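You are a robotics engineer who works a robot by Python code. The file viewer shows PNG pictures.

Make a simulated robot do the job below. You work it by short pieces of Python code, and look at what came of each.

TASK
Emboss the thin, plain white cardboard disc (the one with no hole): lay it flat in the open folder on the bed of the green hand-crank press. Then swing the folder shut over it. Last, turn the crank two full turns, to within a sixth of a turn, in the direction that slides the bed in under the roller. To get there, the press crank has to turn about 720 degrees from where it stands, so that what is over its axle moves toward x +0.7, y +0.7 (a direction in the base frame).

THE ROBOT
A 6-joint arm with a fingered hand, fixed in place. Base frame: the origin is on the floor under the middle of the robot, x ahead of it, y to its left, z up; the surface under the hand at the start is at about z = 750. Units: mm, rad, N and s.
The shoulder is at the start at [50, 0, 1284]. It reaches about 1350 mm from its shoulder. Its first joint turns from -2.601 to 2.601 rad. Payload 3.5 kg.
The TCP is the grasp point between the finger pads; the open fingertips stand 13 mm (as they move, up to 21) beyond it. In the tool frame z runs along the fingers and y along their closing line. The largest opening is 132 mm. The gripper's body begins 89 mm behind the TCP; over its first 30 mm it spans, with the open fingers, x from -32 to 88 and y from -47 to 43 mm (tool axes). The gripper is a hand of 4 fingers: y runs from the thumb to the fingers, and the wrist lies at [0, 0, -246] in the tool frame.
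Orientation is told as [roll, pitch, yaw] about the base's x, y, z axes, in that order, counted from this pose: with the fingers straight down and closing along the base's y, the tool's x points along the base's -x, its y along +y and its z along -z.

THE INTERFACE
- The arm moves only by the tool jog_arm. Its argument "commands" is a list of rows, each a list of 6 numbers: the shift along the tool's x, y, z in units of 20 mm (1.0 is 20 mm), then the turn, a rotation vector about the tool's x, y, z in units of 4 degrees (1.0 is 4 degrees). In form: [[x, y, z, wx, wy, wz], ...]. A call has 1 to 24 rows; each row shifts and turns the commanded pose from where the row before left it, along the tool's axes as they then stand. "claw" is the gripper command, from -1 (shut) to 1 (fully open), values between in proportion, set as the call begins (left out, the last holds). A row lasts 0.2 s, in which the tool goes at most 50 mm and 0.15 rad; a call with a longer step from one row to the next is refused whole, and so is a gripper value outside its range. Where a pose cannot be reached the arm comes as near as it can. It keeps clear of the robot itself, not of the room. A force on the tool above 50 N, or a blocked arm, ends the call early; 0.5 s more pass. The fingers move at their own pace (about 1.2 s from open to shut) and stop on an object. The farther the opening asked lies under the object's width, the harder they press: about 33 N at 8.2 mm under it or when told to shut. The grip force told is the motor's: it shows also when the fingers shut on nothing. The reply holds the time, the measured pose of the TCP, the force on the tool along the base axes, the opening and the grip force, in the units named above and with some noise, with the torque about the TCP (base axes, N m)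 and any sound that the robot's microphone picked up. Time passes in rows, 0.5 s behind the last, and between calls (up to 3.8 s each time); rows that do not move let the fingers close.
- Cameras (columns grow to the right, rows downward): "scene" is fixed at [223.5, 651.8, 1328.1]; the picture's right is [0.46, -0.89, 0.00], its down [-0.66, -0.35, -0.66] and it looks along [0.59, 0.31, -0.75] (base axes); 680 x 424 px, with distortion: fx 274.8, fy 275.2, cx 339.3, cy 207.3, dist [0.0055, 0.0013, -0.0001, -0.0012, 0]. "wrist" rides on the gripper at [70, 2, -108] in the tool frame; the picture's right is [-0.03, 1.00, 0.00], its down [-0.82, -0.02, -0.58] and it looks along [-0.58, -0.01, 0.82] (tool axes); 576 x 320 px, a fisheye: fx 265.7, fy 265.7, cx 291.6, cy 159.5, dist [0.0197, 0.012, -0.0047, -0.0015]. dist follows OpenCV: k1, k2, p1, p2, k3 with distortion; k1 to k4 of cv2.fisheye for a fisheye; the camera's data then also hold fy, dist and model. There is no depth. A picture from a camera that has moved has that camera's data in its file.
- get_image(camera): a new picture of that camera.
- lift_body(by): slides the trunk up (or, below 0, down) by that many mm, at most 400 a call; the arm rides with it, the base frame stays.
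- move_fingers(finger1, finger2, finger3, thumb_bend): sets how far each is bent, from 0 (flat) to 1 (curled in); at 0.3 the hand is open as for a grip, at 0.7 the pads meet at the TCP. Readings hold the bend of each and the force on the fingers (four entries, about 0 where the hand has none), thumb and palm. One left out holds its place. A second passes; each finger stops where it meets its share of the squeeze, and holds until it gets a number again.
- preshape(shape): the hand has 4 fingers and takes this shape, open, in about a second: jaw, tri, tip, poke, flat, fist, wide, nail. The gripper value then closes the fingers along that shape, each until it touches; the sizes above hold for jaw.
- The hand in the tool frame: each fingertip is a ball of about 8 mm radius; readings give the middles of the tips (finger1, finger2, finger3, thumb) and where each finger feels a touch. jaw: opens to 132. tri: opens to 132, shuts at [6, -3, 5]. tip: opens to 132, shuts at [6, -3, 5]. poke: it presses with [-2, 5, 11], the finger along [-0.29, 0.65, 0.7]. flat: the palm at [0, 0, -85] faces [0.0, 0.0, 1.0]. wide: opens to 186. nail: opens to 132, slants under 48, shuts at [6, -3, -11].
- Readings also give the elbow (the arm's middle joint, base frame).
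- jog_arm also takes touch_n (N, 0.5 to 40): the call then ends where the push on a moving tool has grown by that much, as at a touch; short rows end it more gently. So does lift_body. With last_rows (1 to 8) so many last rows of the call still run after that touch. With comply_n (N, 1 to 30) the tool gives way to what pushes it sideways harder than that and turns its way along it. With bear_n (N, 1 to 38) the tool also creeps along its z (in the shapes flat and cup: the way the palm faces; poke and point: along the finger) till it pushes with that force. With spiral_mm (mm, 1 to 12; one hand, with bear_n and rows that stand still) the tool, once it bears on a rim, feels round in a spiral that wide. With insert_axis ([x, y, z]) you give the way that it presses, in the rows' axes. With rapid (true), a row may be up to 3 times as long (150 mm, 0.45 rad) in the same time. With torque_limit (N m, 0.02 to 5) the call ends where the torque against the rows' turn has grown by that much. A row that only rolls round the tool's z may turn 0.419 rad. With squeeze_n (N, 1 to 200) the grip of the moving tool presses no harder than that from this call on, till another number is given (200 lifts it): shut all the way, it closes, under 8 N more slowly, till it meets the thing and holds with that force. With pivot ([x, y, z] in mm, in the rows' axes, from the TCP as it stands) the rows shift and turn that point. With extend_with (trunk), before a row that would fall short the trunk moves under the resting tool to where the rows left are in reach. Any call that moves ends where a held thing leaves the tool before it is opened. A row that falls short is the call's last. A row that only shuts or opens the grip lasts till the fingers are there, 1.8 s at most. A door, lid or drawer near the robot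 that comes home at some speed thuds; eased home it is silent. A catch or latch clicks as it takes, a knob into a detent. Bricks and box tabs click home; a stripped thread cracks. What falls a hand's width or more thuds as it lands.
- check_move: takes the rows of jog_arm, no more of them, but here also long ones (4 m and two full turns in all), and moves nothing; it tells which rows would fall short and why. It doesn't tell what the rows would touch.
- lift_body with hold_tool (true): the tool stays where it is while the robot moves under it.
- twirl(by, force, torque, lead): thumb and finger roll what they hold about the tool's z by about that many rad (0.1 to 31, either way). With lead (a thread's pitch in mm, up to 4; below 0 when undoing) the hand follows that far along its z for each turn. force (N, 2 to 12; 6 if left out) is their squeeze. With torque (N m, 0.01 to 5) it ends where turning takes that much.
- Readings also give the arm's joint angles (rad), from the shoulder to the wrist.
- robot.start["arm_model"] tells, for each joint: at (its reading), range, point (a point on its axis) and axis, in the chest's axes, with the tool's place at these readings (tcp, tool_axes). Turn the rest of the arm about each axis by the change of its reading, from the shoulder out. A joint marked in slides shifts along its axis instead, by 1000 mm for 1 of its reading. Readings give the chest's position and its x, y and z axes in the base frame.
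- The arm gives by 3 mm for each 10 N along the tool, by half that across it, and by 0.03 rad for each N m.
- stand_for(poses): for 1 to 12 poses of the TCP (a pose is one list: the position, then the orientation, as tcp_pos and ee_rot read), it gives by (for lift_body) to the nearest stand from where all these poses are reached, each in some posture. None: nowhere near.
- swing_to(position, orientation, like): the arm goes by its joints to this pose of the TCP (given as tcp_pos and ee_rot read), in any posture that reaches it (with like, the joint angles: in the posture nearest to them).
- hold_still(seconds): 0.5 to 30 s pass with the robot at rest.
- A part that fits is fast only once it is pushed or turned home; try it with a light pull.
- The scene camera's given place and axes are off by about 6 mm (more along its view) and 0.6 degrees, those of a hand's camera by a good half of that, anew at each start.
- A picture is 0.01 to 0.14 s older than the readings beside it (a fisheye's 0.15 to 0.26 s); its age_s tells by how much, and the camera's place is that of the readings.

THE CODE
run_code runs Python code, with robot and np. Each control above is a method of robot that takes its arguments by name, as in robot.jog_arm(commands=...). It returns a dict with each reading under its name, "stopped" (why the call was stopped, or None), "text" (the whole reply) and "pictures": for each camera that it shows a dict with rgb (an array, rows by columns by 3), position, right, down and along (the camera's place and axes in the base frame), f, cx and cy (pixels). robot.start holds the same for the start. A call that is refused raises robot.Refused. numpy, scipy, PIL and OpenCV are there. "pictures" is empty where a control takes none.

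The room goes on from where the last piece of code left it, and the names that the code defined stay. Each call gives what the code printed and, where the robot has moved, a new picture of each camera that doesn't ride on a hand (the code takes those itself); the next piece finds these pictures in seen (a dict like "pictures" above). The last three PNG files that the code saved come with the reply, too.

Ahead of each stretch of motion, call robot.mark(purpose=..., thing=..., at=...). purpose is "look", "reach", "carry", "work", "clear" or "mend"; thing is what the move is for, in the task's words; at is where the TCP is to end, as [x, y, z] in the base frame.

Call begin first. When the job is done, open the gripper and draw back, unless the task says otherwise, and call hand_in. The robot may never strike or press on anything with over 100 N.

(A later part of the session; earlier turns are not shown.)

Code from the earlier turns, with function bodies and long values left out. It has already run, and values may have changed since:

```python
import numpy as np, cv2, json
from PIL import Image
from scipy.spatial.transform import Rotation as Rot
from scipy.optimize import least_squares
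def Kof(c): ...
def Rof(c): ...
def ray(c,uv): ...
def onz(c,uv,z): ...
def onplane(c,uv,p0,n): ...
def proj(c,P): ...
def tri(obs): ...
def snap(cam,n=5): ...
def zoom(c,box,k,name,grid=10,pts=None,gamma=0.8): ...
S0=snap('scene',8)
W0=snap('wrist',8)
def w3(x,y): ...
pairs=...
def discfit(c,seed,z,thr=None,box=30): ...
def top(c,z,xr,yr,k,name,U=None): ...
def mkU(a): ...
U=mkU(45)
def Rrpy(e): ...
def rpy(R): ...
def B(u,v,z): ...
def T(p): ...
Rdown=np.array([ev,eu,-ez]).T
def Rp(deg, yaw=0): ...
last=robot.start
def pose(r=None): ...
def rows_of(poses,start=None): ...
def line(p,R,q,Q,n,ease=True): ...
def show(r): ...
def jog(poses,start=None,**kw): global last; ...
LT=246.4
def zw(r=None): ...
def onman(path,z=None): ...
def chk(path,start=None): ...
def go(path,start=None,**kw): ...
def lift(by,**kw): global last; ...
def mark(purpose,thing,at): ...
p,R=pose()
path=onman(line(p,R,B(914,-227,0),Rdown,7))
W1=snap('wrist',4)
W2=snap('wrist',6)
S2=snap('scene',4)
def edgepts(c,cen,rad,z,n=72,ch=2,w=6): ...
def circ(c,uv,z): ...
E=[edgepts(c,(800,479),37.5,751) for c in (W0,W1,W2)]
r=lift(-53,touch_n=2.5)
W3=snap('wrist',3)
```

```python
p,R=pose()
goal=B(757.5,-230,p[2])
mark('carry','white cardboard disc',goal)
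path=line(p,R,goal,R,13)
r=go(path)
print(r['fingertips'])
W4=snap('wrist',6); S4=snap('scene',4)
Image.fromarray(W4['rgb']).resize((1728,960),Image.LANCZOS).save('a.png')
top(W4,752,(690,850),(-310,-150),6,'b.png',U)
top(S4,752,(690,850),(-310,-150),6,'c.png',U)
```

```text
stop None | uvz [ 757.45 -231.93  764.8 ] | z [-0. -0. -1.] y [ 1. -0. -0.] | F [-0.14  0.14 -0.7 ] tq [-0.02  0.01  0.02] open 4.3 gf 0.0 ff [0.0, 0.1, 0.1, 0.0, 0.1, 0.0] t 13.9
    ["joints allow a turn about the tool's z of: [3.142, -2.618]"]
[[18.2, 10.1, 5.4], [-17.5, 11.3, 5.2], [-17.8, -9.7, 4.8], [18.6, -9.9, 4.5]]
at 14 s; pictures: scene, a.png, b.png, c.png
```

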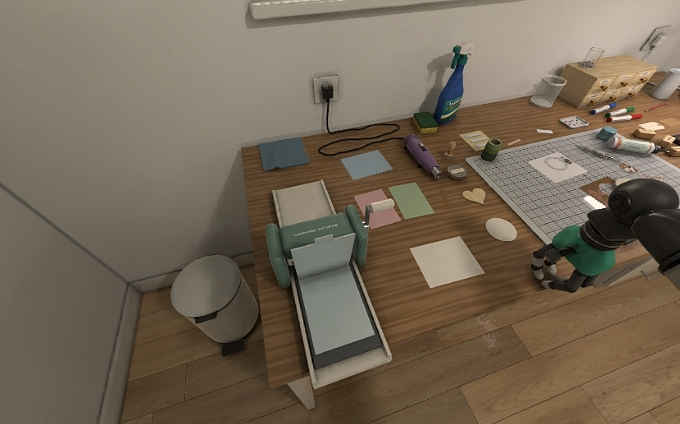

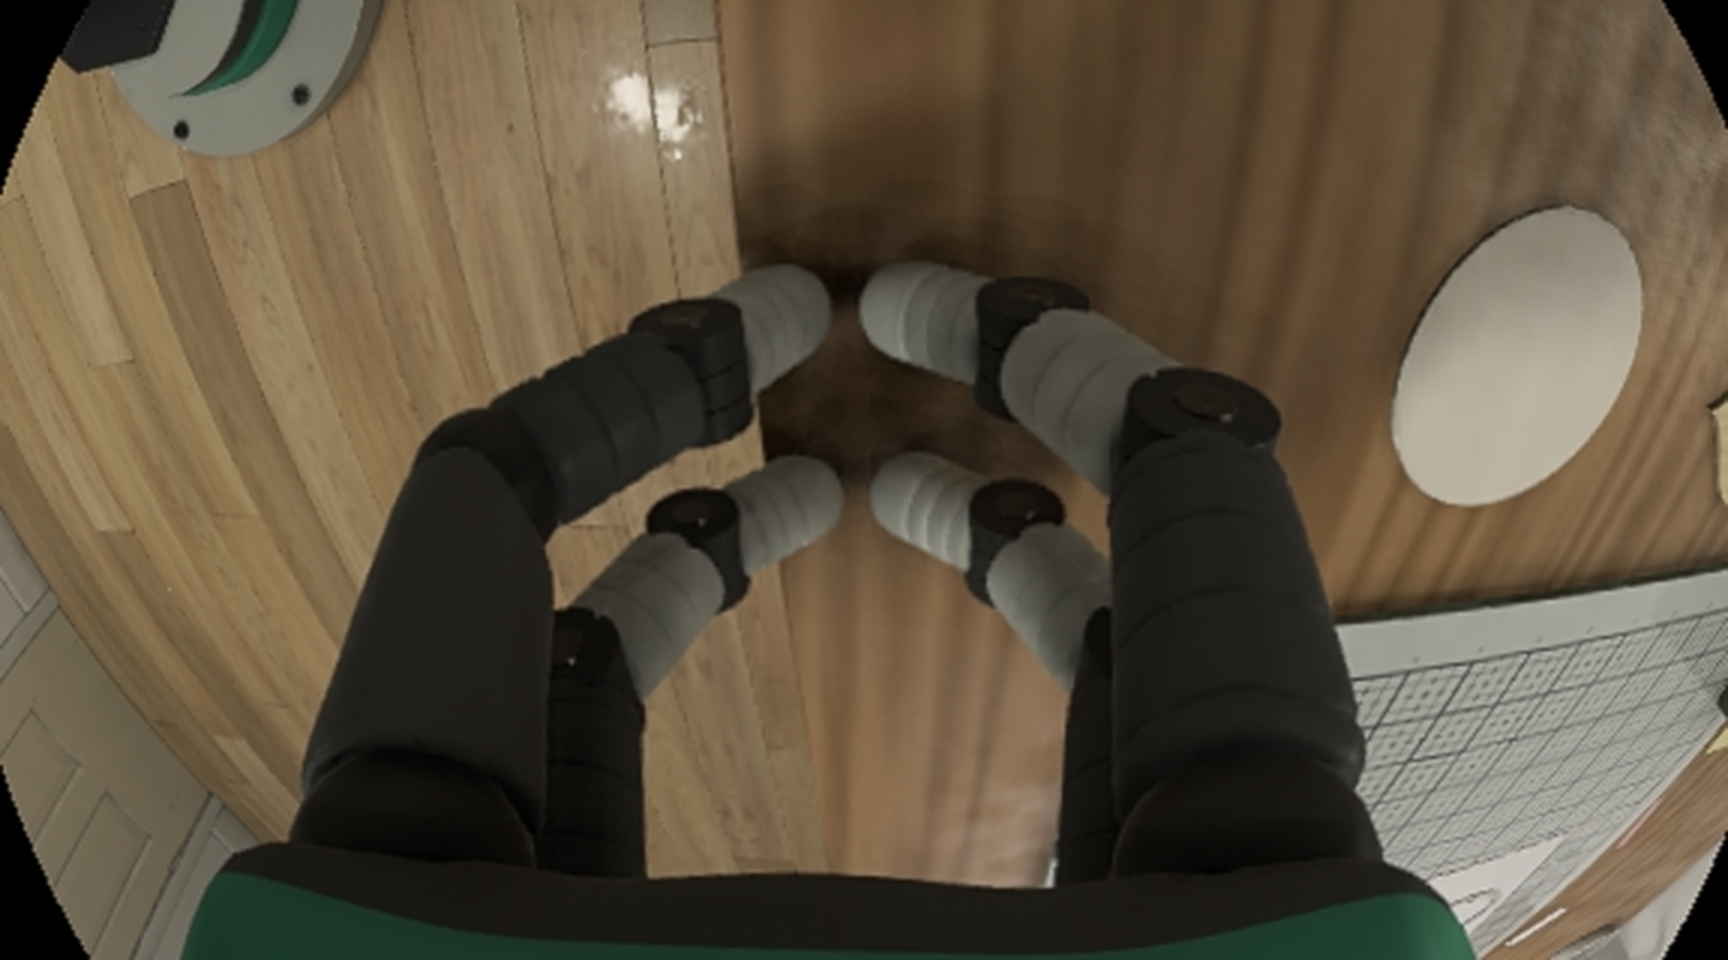

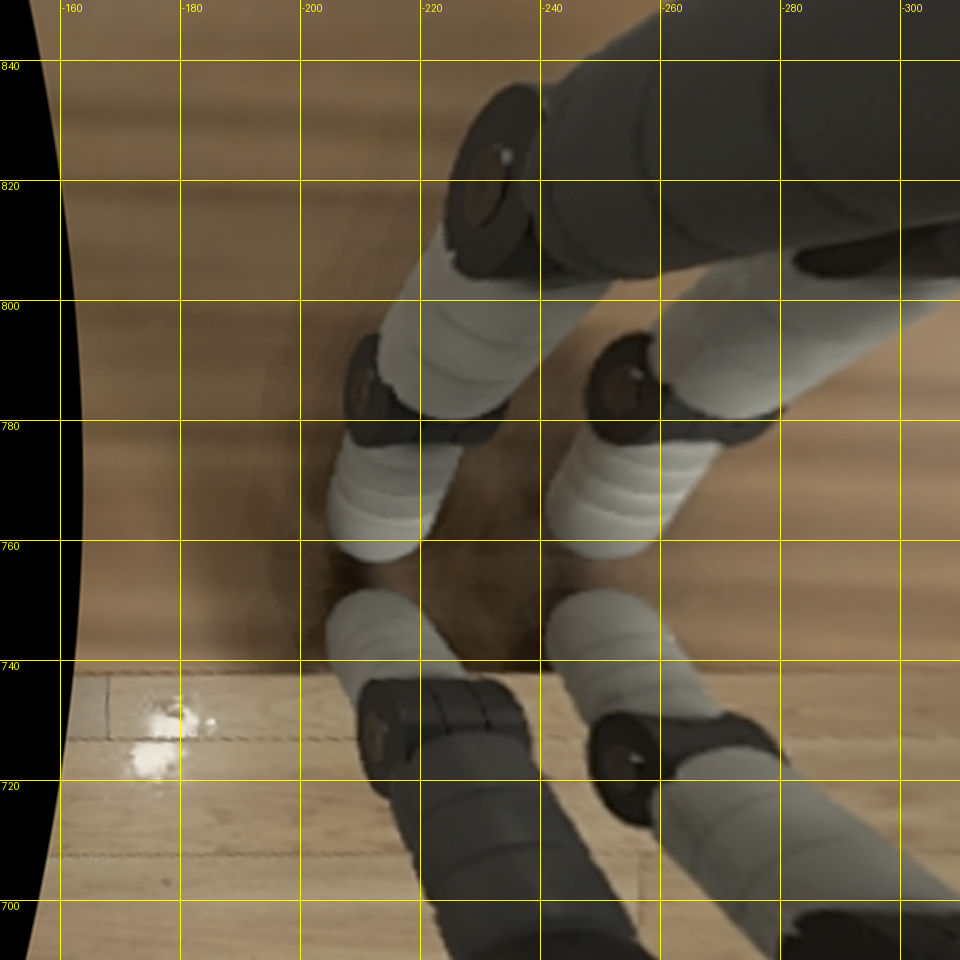

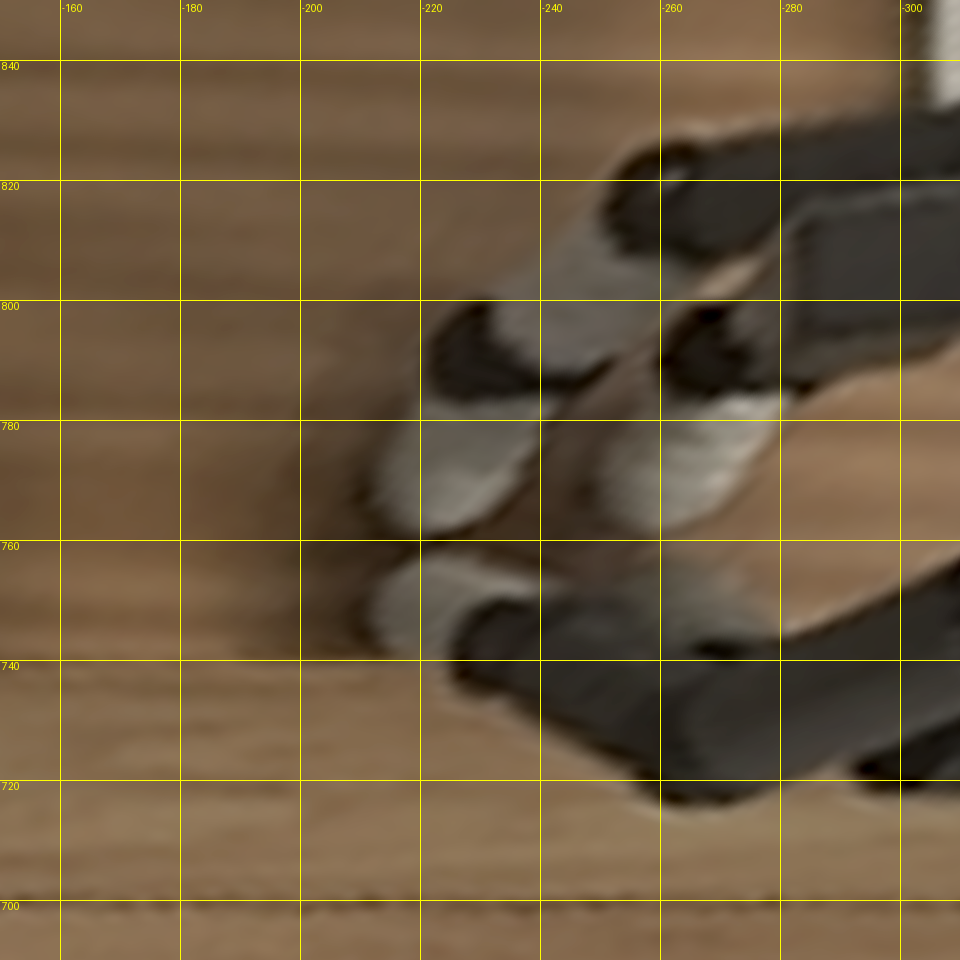

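```python
print(last['text'])
for n,c in (('W0',W0),('W1',W1),('W2',W2),('W3',W3),('W4',W4)): print(n,T(c['position']),T(c['along']))
for i in range(4): print(robot.get_image(camera='wrist')['pictures']['wrist']['position'])
for c in (S0,S4):
    e=edgepts(c,(806,481),37.5,751,w=9); print(circ(c,e,751))
e=edgepts(W4,(798,478),37.5,751,w=9); print(circ(W4,e,751),circ(W4,e,752.5))
zoom(W4,(450,55,560,180),10,'a.png')
```

```text
clock: 13.9
tcp_pos: [699.6, 371.6, 764.8]
ee_rot: [-0.002, -0.003, -0.788]
force: [-0.2, 0.0, -0.7]
wrist_torque: [-0.02, -0.01, 0.02]
opening: 4.3
gripper_force: 0.0
shape: jaw
bend: [0.69, 0.68, 0.69, 0.69]
finger forces: [0.0, 0.1, 0.1, 0.0, 0.1, 0.0]
fingertips: [[18.2, 10.1, 5.4], [-17.5, 11.3, 5.2], [-17.8, -9.7, 4.8], [18.6, -9.9, 4.5]]
joint angles: [-0.524, 0.0, 0.11, 0.159, -0.003, -1.569, -0.258]
elbow: [610.9, 327.8, 1011.0]
joints allow a turn about the tool's z of: [3.142, -2.618]
trunk travel left (down, up): [-677.0, 293.0]
chest position: [-0.6, 0.7, 1011.3]
chest axes: [[1.0, 0.0, 0.0], [0.0, 1.0, 0.0], [0.0, 0.0, 1.0]]
W0 [ 911.11  -87.04 1146.1 ] [ 0.4  -0.42 -0.82]
W1 [ 915.99 -156.98 1146.1 ] [-0.02 -0.58 -0.81]
W2 [ 915.14 -158.11  921.9 ] [-0.02 -0.58 -0.81]
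W3 [ 914.57 -156.98  871.9 ] [-0.02 -0.58 -0.81]
W4 [ 760.56 -160.8   872.2 ] [-0.02 -0.58 -0.81]
[651.5 424.1 872.2]
[651.5 424.1 872.2]
[651.5 424.1 872.2]
[651.5 424.1 872.2]
(array([ 910.56, -230.36]), np.float64(38.28), 72, np.float64(0.23))
(array([ 908.41, -230.6 ]), np.float64(38.16), 72, np.float64(0.24))
(array([ 898.01, -222.64]), np.float64(36.2), 72, np.float64(0.13)) (array([ 896.31, -221.88]), np.float64(35.75), 72, np.float64(0.13))
at 14 s; pictures: a.png
```

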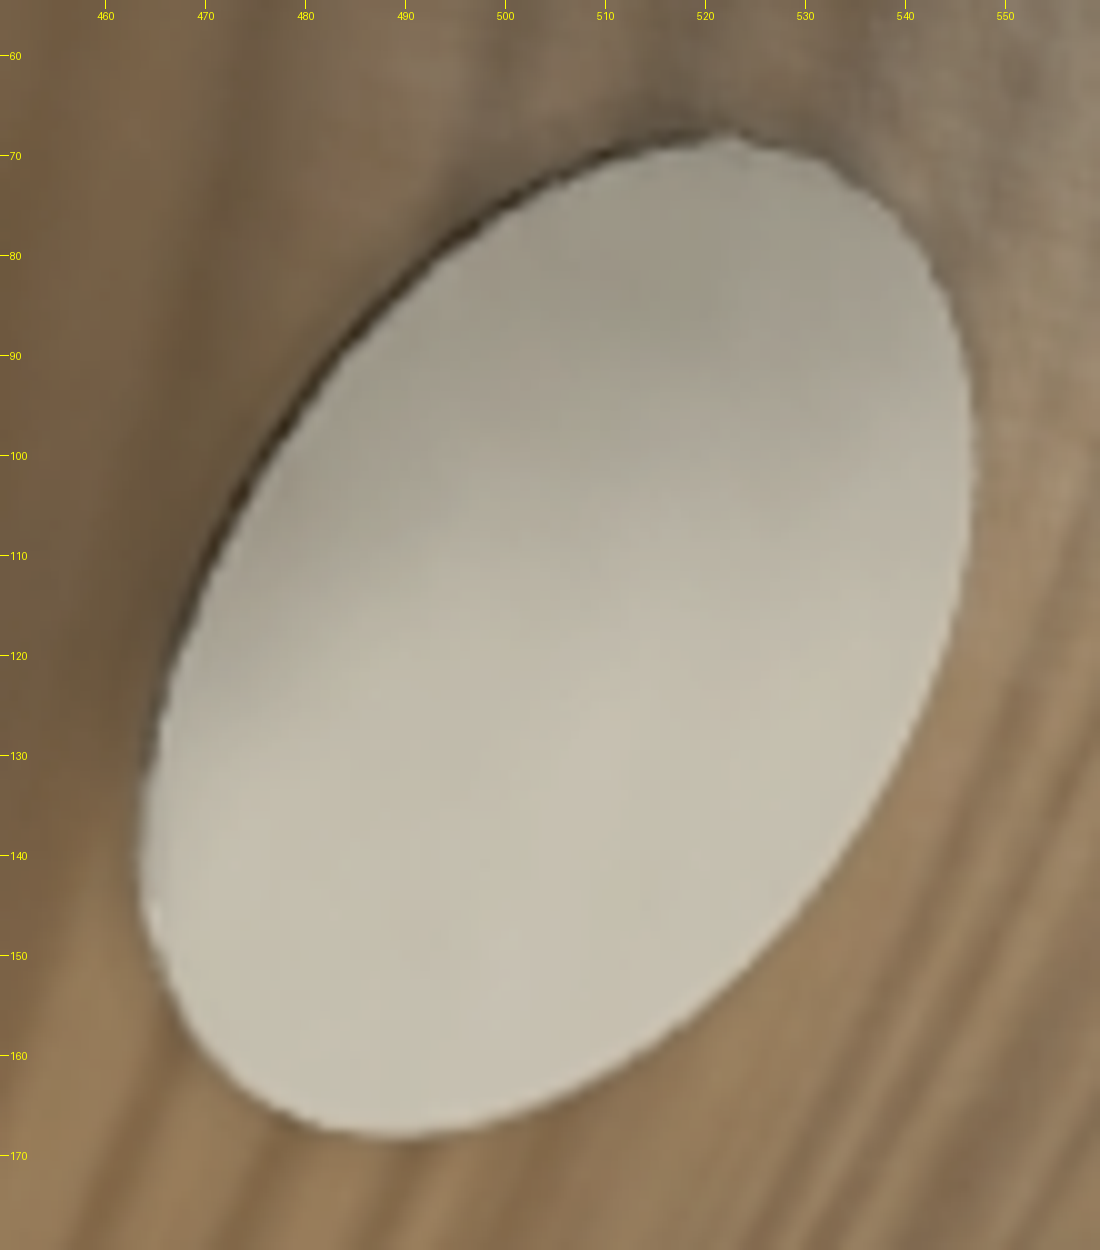

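```python
mark('mend','white cardboard disc',B(911,-226,763))
lift(6)
p,R=pose()
go(onman(line(p,Rdown,B(911,-226,0),Rdown,7),p[2]+LT),start=(p,Rdown))
r=lift(-8)
print(r['text'])
W5=snap('wrist',2); print(T(W5['position']))
Image.fromarray(W5['rgb']).resize((1728,960),Image.LANCZOS).save('a.png')
```

```text
stop None | uvz [ 759.08 -230.16  772.1 ] | z [-0. -0. -1.] y [ 1. -0. -0.] | F [ 0.21  0.21 -0.9 ] tq [ 0.01  0.02 -0.03] open 4.3 gf 0.1 ff [0.0, 0.0, 0.1, 0.0, 0.0, 0.1] t 14.5
stop None | uvz [ 908.99 -225.35  772.2 ] | z [-0. -0. -1.] y [ 1. -0. -0.] | F [-0.07  1.06 -0.3 ] tq [-0.02 -0.01  0.  ] open 4.3 gf 0.1 ff [0.1, 0.0, 0.1, 0.1, 0.0, 0.0] t 16.4
    ["joints allow a turn about the tool's z of: [3.142, -2.793]"]
stop None | uvz [ 909.13 -226.06  764.6 ] | z [-0. -0. -1.] y [ 1. -0. -0.] | F [ 0.57 -0.71 21.1 ] tq [0.1  0.01 0.01] open 5.6 gf 0.1 ff [3.9, 5.3, 2.5, 0.0, 8.8, 0.1] t 17.3
    ['touch: [[19.1, 9.5, 14.0], [-17.9, 8.6, 14.9], [-18.3, -8.3, 14.7], [19.3, -11.2, 13.8]]']
clock: 17.3
tcp_pos: [802.7, 483.0, 764.6]
ee_rot: [-0.001, -0.001, -0.788]
force: [0.9, -0.1, 21.1]
wrist_torque: [0.06, 0.08, 0.01]
opening: 5.6
gripper_force: 0.1
shape: jaw
bend: [0.69, 0.69, 0.69, 0.68]
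finger forces: [3.9, 5.3, 2.5, 0.0, 8.8, 0.1]
fingertips: [[18.2, 10.1, 5.4], [-17.5, 11.3, 5.2], [-17.8, -9.7, 4.8], [17.8, -8.7, 4.4]]
touch: [[19.1, 9.5, 14.0], [-17.9, 8.6, 14.9], [-18.3, -8.3, 14.7], [19.3, -11.2, 13.8]]
joint angles: [-0.571, 0.0, 0.183, 0.232, -0.002, -1.571, -0.211]
elbow: [717.5, 431.7, 1012.5]
trunk travel left (down, up): [-675.0, 295.0]
chest position: [-1.6, -1.2, 1008.6]
chest axes: [[1.0, 0.0, 0.0015], [0.0, 1.0, 0.0009], [-0.0015, -0.0009, 1.0]]
[ 910.75 -155.56  873.1 ]
at 17 s; pictures: scene, a.png
```

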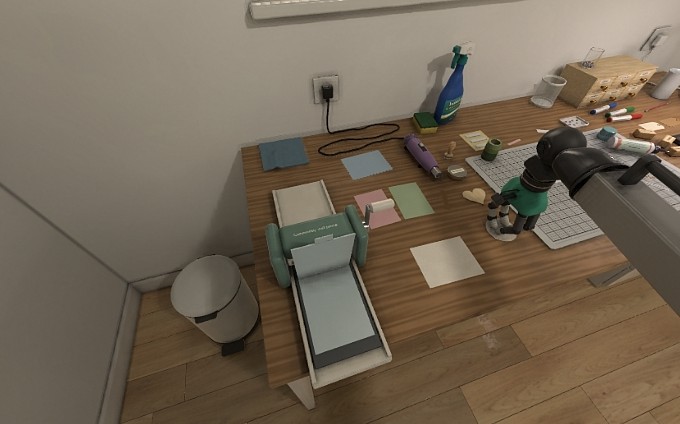

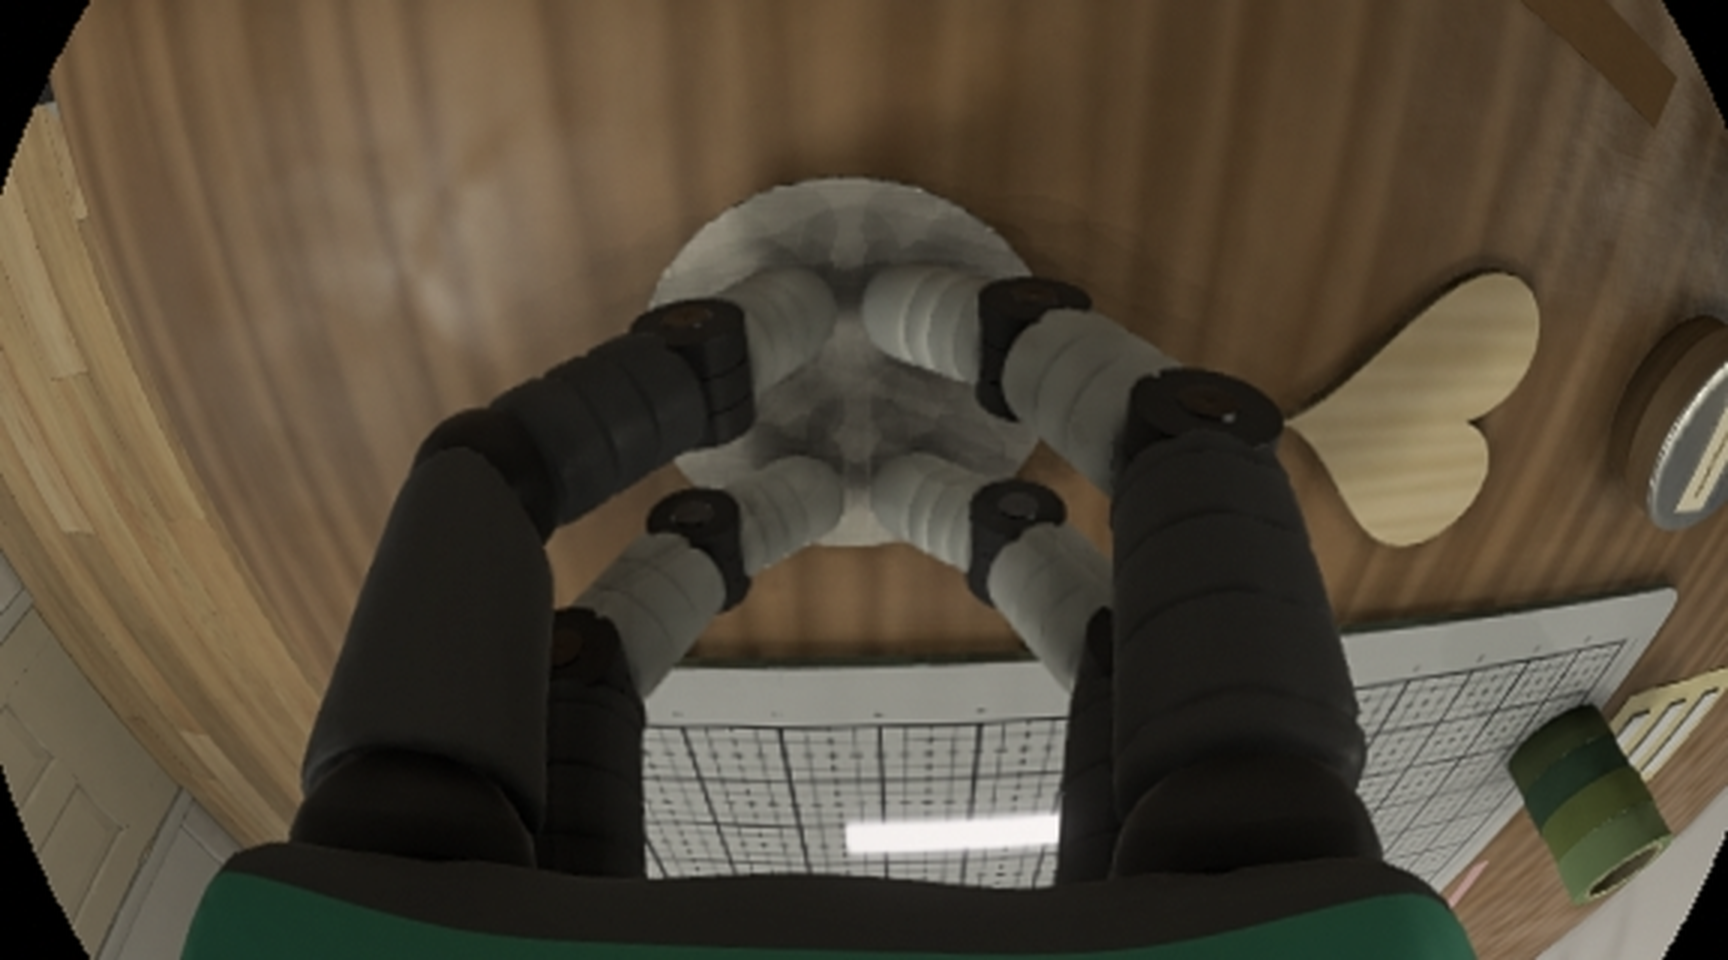

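```python
mark('carry','white cardboard disc',B(757,-230,764))
lift(1.0)
p,R=pose()
go(line(p,Rdown,p+B(-45,-1,0),Rdown,5),start=(p,Rdown))
W6=snap('wrist',2); print(T(W6['position']))
Image.fromarray(W6['rgb']).resize((1728,960),Image.LANCZOS).save('a.png')
```

```text
stop None | uvz [ 909.55 -226.06  764.9 ] | z [-0. -0. -1.] y [ 1. -0. -0.] | F [ 1.56  0.71 16.4 ] tq [0. 0. 0.] open 4.5 gf 0.0 ff [4.1, 4.8, 4.1, 0.0, 4.0, 0.0] t 18.1
    ['touch: [[18.8, 7.3, 13.8], [-17.2, 9.4, 13.9], [-17.9, -9.4, 13.8], [19.1, -10.8, 13.5]]']
stop None | uvz [ 865.78 -226.84  765.  ] | z [ 0.01 -0.   -1.  ] y [ 1.   -0.    0.01] | F [ 4.53 -0.71 13.3 ] tq [ 0.09 -0.16 -0.05] open 5.0 gf 0.1 ff [8.2, 4.8, 0.1, 0.1, 0.0, 0.0] t 19.5
    ['touch: [[18.3, 9.0, 13.8], [-18.1, 8.7, 13.8], -, -]', "joints allow a turn about the tool's z of: [3.142, -2.793]"]
[ 867.83 -158.04  872.5 ]
at 20 s; pictures: scene, a.png
```

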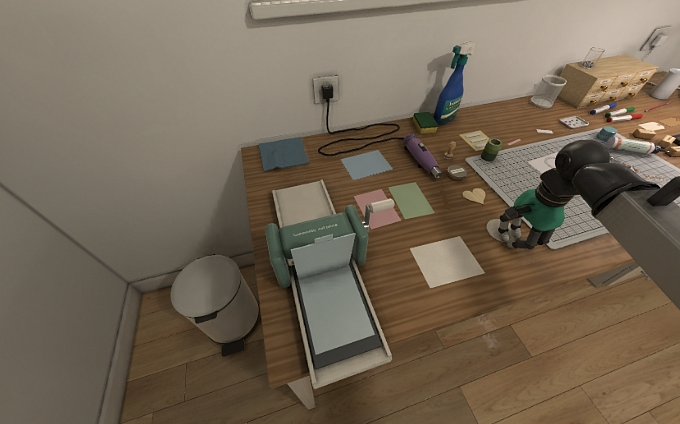

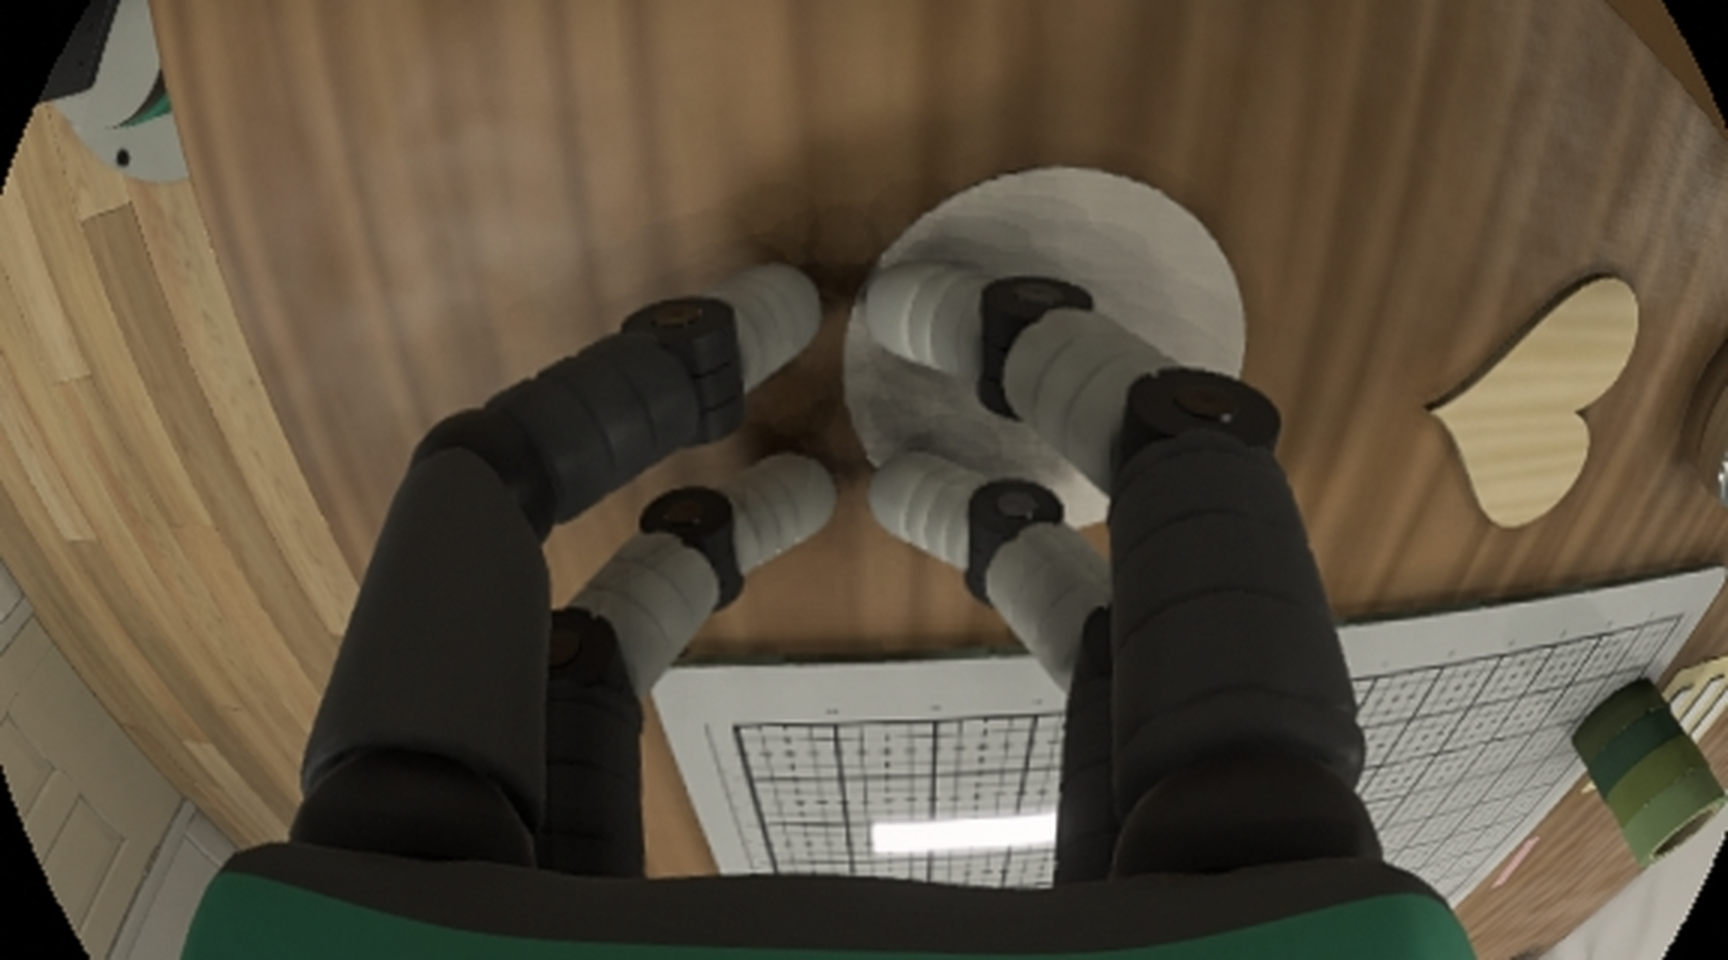

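```python
Rt=Rrpy(robot.start['ee_rot']); pt=np.array(robot.start['tcp_pos'])
Wt=dict(W0); Wt['position']=Rt.T@(W0['position']-pt)
for k in ('right','down','along'): Wt[k]=Rt.T@W0[k]
print(Wt['position'],Wt['right'],Wt['down'],Wt['along'])
X=np.array([1.,0,0])
for n,uv,x in (('open f1 tip',(1277,310),18),('open f1 dip',(1322,320),27),('open f1 pip',(1375,440),28),('open th tip',(437,330),18),('open th ip',(370,355),27),
               ('open f2 tip',(1232,483),-18),('open f3 tip',(490,500),-18),('open f3 dip',(455,545),-9),
               ('shut f1 tip',(908,308),18),('shut f1 dip',(1033,293),27),('shut f1 pip',(1205,402),28),('shut th tip',(785,308),18),('shut th ip',(680,318),27),('shut th mcp',(470,470),18),
               ('shut f2 tip',(905,490),-18),('shut f2 dip',(1018,503),-9),('shut f3 tip',(805,492),-18),('shut f3 dip',(688,510),-9),('shut f3 pip',(570,650),-8)):
    print(n,onplane(Wt,w3(*uv),[x,0,0],X)[0])
for t in ([18,74,5],[18,-74,5],[-18,74,5],[-18,-74,5],[18,10,5],[18,-10,5],[-18,10,5],[-18,-10,5]): print(t,(proj(Wt,t)[0]+.5)*3-.5)
zoom(W2,(230,75,350,185),12,'a.png')
zoom(S0,(450,40,590,165),10,'b.png')
e=edgepts(W6,(798,478),37.5,751,w=7); print(circ(W6,e,751))
```

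```text
[  70.21    0.4  -108.03] [-0.03  1.    0.  ] [-0.82 -0.02 -0.58] [-0.58 -0.01  0.82]
open f1 tip [18.   71.47 15.9 ]
open f1 dip [27.   65.65 -8.44]
open f1 pip [ 28.    54.25 -42.93]
open th tip [ 18.   -83.1   16.89]
open th ip [ 27.   -77.54 -11.69]
open f2 tip [-18.    68.99  12.68]
open f3 tip [-18.   -80.28  11.95]
open f3 dip [ -9.   -73.71 -13.16]
shut f1 tip [18.    4.42 14.55]
shut f1 dip [27.   22.01 -1.34]
shut f1 pip [ 28.    35.92 -34.91]
shut th tip [ 18.   -16.21  16.03]
shut th ip [ 27.   -28.02  -7.17]
shut th mcp [ 18.   -53.2  -30.43]
shut f2 tip [-18.     3.66  12.78]
shut f2 dip [-9.   21.93 -3.86]
shut f3 tip [-18.   -15.17  12.78]
shut f3 dip [ -9.   -33.06  -4.03]
shut f3 pip [ -8.   -43.96 -37.07]
[18, 74, 5] [1315.64  336.69]
[18, -74, 5] [450.19 355.43]
[-18, 74, 5] [1268.29  505.58]
[-18, -74, 5] [504.75 520.94]
[18, 10, 5] [946.04 331.45]
[18, -10, 5] [817.47 334.25]
[-18, 10, 5] [941.48 514.75]
[-18, -10, 5] [830.43 516.98]
(array([ 897.88, -222.68]), np.float64(36.32), 32, np.float64(0.08))
at 20 s; pictures: a.png, b.png
```

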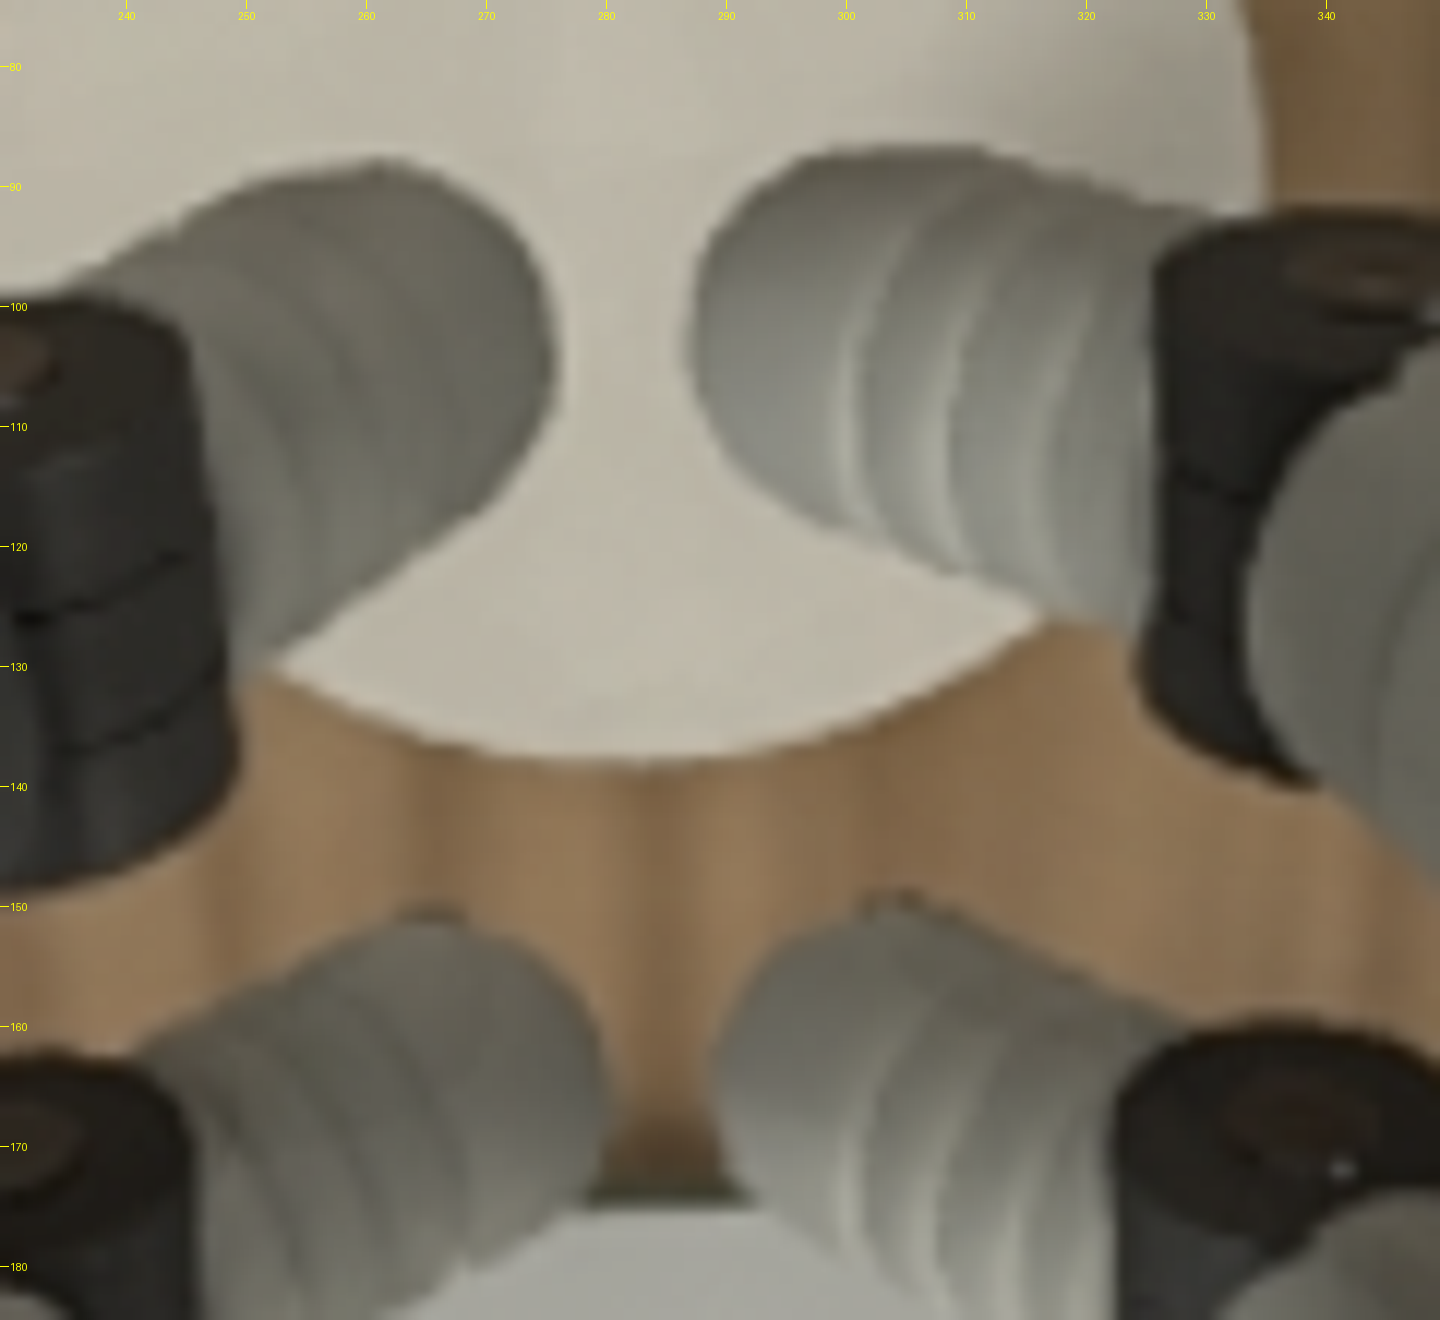

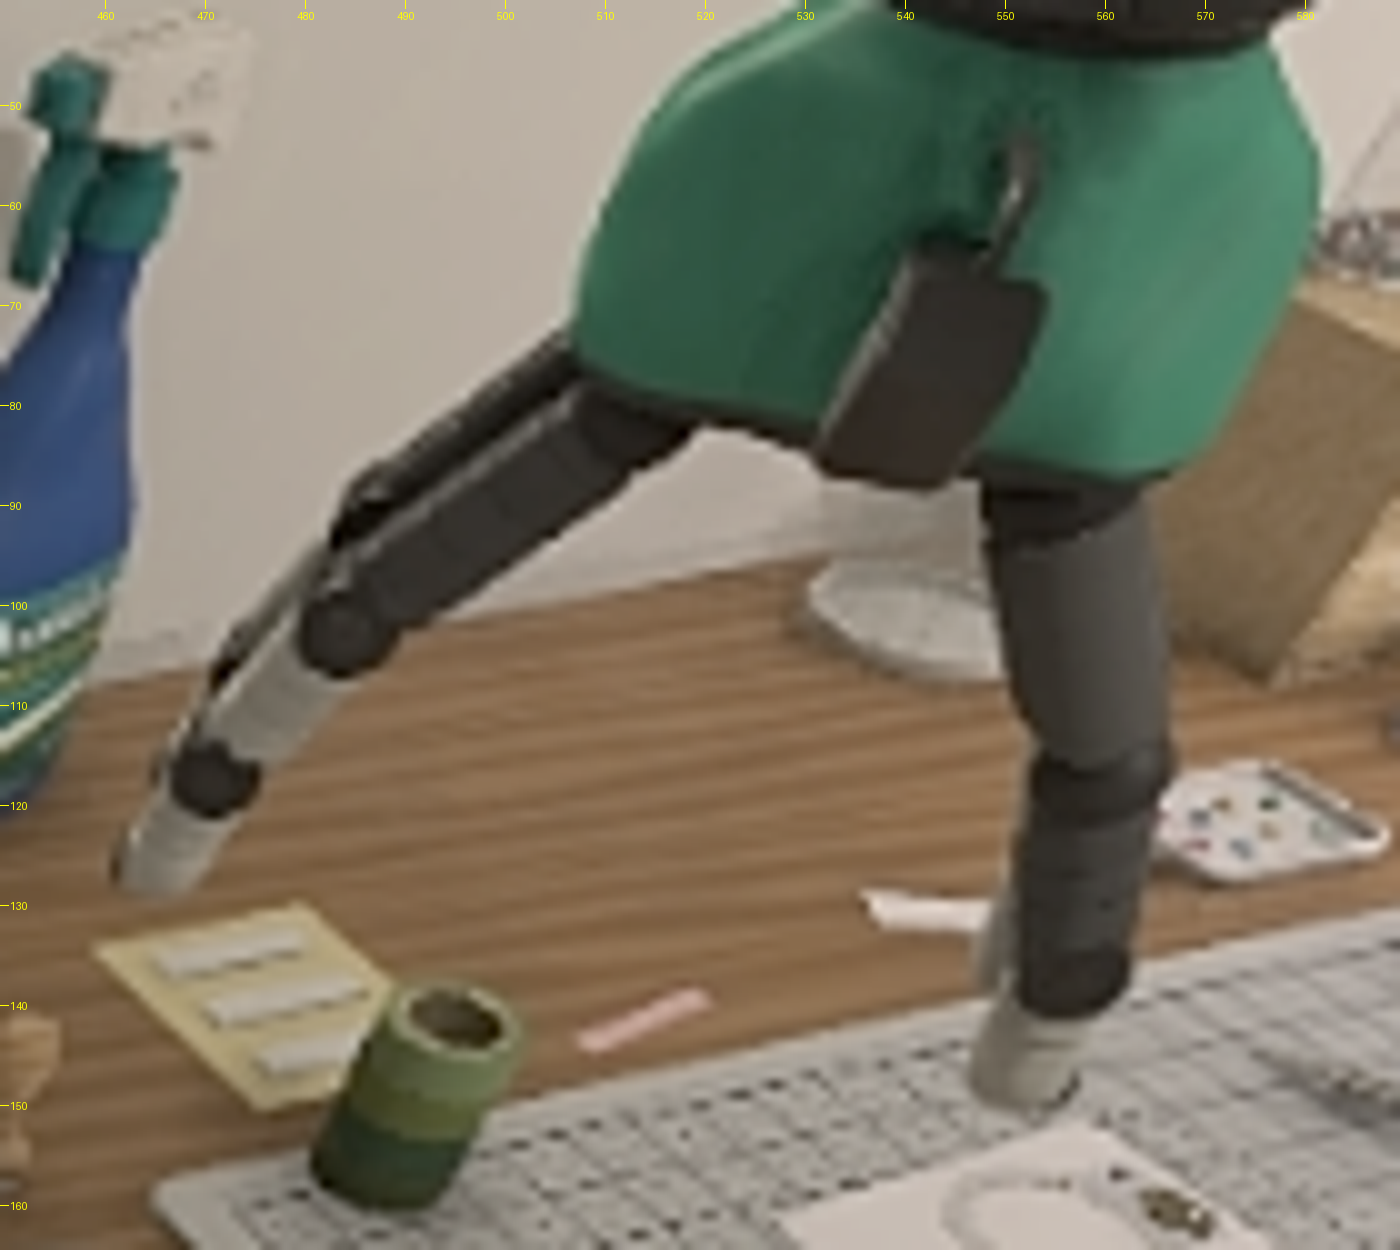

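```python
Rc_t=Rof(Wt)   # camera axes in the tool frame
def fixW(c,x,dp=np.zeros(3)):
    Rc=Rof(c); Rtool=Rc@Rc_t.T
    d=dict(c); d['position']=c['position']+Rtool@x[:3]+dp
    M=Rtool@Rot.from_rotvec(x[3:6]).as_matrix()@Rc_t
    d['right'],d['down'],d['along']=M.T; return d
def fixS(c,x):
    d=dict(c); d['position']=c['position']+x[:3]
    M=Rot.from_rotvec(x[3:6]).as_matrix()@Rof(c); d['right'],d['down'],d['along']=M.T; return d
Wn=dict(Wt); Wn['position']=np.array([70.,2,-108])
views={'W0':W0,'W1':W1,'W2':W2,'W3':W3,'W4':W4,'W6':W6}
feat={k:({'S':a,'W0':b},750.3) for k,(a,b) in pairs.items() if k not in('heart','tray')}
feat['heart']=({'S':(483.3,204.3),'W0':w3(787,296),'W1':w3(1027,133),'W2':w3(1185,315),'W3':w3(1280,412),'W6':w3(1427,409)},753)
feat['grid']=({'S':(553,241.3),'W0':w3(470,233),'W6':w3(738,726)},753)
feat['tape1']=({'W0':w3(1011,292),'W2':w3(1522,22),'W3':w3(1668,68)},750.1)
feat['tape2']=({'W0':w3(990,303),'W2':w3(1508,68),'W3':w3(1650,113)},750.1)
tips=[([18,9.9,5],(303.5,103.5)),([18,-9.9,5],(259.6,105)),([-18,9.9,5],(303.5,165)),([-18,-9.9,5],(265.5,166))]
discs=[{'S':edgepts(S0,(806,481),37.5,751,w=9)[::4],'W0':E[0][::4],'W1':E[1][::4],'W2':E[2][::3]},
       {'S':edgepts(S4,(805,480),37.5,751,w=9)[::4],'W4':edgepts(W4,(798,478),37.5,751,w=9)[::4]}]
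fk=list(feat); vk=list(views)
def unpack(x):
    cams={'S':fixS(S0,x[6:12])}
    for i,k in enumerate(vk): cams[k]=fixW(views[k],x[:6],x[12+3*i:15+3*i])
    o=12+3*len(vk); return cams,x[o:o+3*len(fk)].reshape(-1,3),x[o+3*len(fk):]
def res(x):
    cams,P,dd=unpack(x); r=[x[:3]/3.5,x[3:6]/.006,x[6:9]/6,x[9:12]/.01,x[12:12+3*len(vk)]/.8]
    for k,p in zip(fk,P):
        ob,z=feat[k]; r.append([(p[2]-z)/(1 if z>751 else .4)])
        for c,uv in ob.items(): r.append((proj(cams[c],p)[0]-uv)/.6)
    c=fixW(Wn,x[:6])
    for p,uv in tips: r.append((proj(c,p)[0]-uv)/1.)
    for i,d in enumerate(discs):
        for c,uv in d.items(): r.append((np.linalg.norm(onz(cams[c],uv,751)[:,:2]-dd[2*i:2*i+2],axis=1)-dd[4])/.8)
    return np.concatenate(r)
x0=np.r_[np.zeros(12+3*len(vk)),np.concatenate([onz(W0,feat[k][0]['W0'],750)[0] for k in fk]),802,481,800,479,37.5]
sol=least_squares(res,x0,loss='soft_l1',x_scale='jac'); XW,XS=sol.x[:6],sol.x[6:12]
cams,P,dd=unpack(sol.x)
print(XW[:3],np.degrees(XW[3:]),XS[:3],np.degrees(XS[3:]),np.sqrt(np.mean(sol.fun**2)),abs(sol.fun).max())
print(sol.x[12:30].reshape(-1,3)); print('disc',T([*dd[:2],0]),T([*dd[2:4],0]),dd[4])
print('edge W4',onz(cams['W4'],[w3(719,10),w3(738,235),w3(760,430),w3(795,650),w3(825,860)],750)@U)
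print('edge S',onz(cams['S'],[(287,381),(395,343.5),(679,245)],750)@U)
print('disc now',circ(cams['W6'],edgepts(W6,(798,478),37.5,751,w=7),751))
```

```text
[-0.75  3.35 -3.68] [-0.33 -0.3  -0.03] [-1.88 -0.21  0.71] [0.08 0.13 0.16] 0.6705649520227934 4.63619963160383
[[ 0.03  0.11 -0.12]
 [-0.07 -0.43 -0.11]
 [-0.21  0.18 -0.53]
 [-0.3  -2.22  1.02]
 [-0.07  0.11  0.16]
 [ 1.04  1.99  0.92]]
disc [ 910.04 -226.22    0.  ] [ 907.86 -226.42    0.  ] 37.95714459553574
edge W4 [[ 741.19 -165.21  750.  ]
 [ 740.89 -202.09  750.  ]
 [ 740.77 -240.35  750.  ]
 [ 741.81 -301.44  750.  ]
 [ 740.81 -409.25  750.  ]]
edge S [[ 735.09  367.5   750.  ]
 [ 734.63  155.33  750.  ]
 [ 736.27 -613.12  750.  ]]
disc now (array([ 905.34, -226.29]), np.float64(38.0), 32, np.float64(0.08))
at 20 s; pictures: none, as the robot has not moved
```

```python
mark('mend','white cardboard disc',B(837,-226.5,769))
lift(17)
p,R=pose()
ZW=p[2]+LT
go(onman(line(p,Rdown,B(837,-226.5,0),Rp(94),6),ZW),start=(p,Rdown),claw=1.0)
print(last['fingertips'],last['chest position'])
r=lift(-15,touch_n=3)
print(last['fingertips'],last['chest position'])
W7=snap('wrist',2)
Image.fromarray(W7['rgb']).resize((1728,960),Image.LANCZOS).save('a.png')
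```

```text
stop None | uvz [ 865.   -226.91  780.8 ] | z [-0. -0. -1.] y [ 1. -0.  0.] | F [-0.57 -0.    0.3 ] tq [ 0.04 -0.01 -0.01] open 5.0 gf 0.1 ff [0.0, 0.0, 0.0, 0.0, 0.0, 0.1] t 20.4
stop None | uvz [ 837.29 -225.64  783.2 ] | z [-0.07  0.   -1.  ] y [ 1.   -0.   -0.07] | F [-0.78  0.35  0.2 ] tq [ 0.01  0.02 -0.02] open 131.3 gf 0.0 ff [0.0, 0.1, 0.1, 0.0, 0.0, 0.0] t 22.0
    ["joints allow a turn about the tool's z of: [3.142, -2.793]"]
[[16.6, 73.7, 4.6], [-18.4, 74.1, 4.8], [-17.4, -73.9, 6.0], [18.1, -74.2, 5.3]] [-0.9, 0.0, 1028.3]
stop the force on the tool changed by as much as was asked; the commanded pose is now the measured one | uvz [ 837.21 -226.42  768.1 ] | z [-0.07  0.   -1.  ] y [ 1.   -0.   -0.07] | F [0.57 0.   2.8 ] tq [ 0.   -0.17  0.01] open 131.4 gf 0.1 ff [1.2, 1.1, 0.1, 0.1, 0.1, 0.0] t 23.8
    ['touch: [[18.2, 74.8, 12.2], [-18.8, 75.1, 11.9], -, -]', 'stopped: the force on the tool changed by as much as was asked; the commanded pose is now the measured one']
[[16.6, 73.7, 4.6], [-18.4, 74.1, 4.8], [-17.4, -73.9, 6.0], [18.1, -74.2, 5.3]] [0.3, -1.1, 1014.1]
at 24 s; pictures: scene, a.png
```

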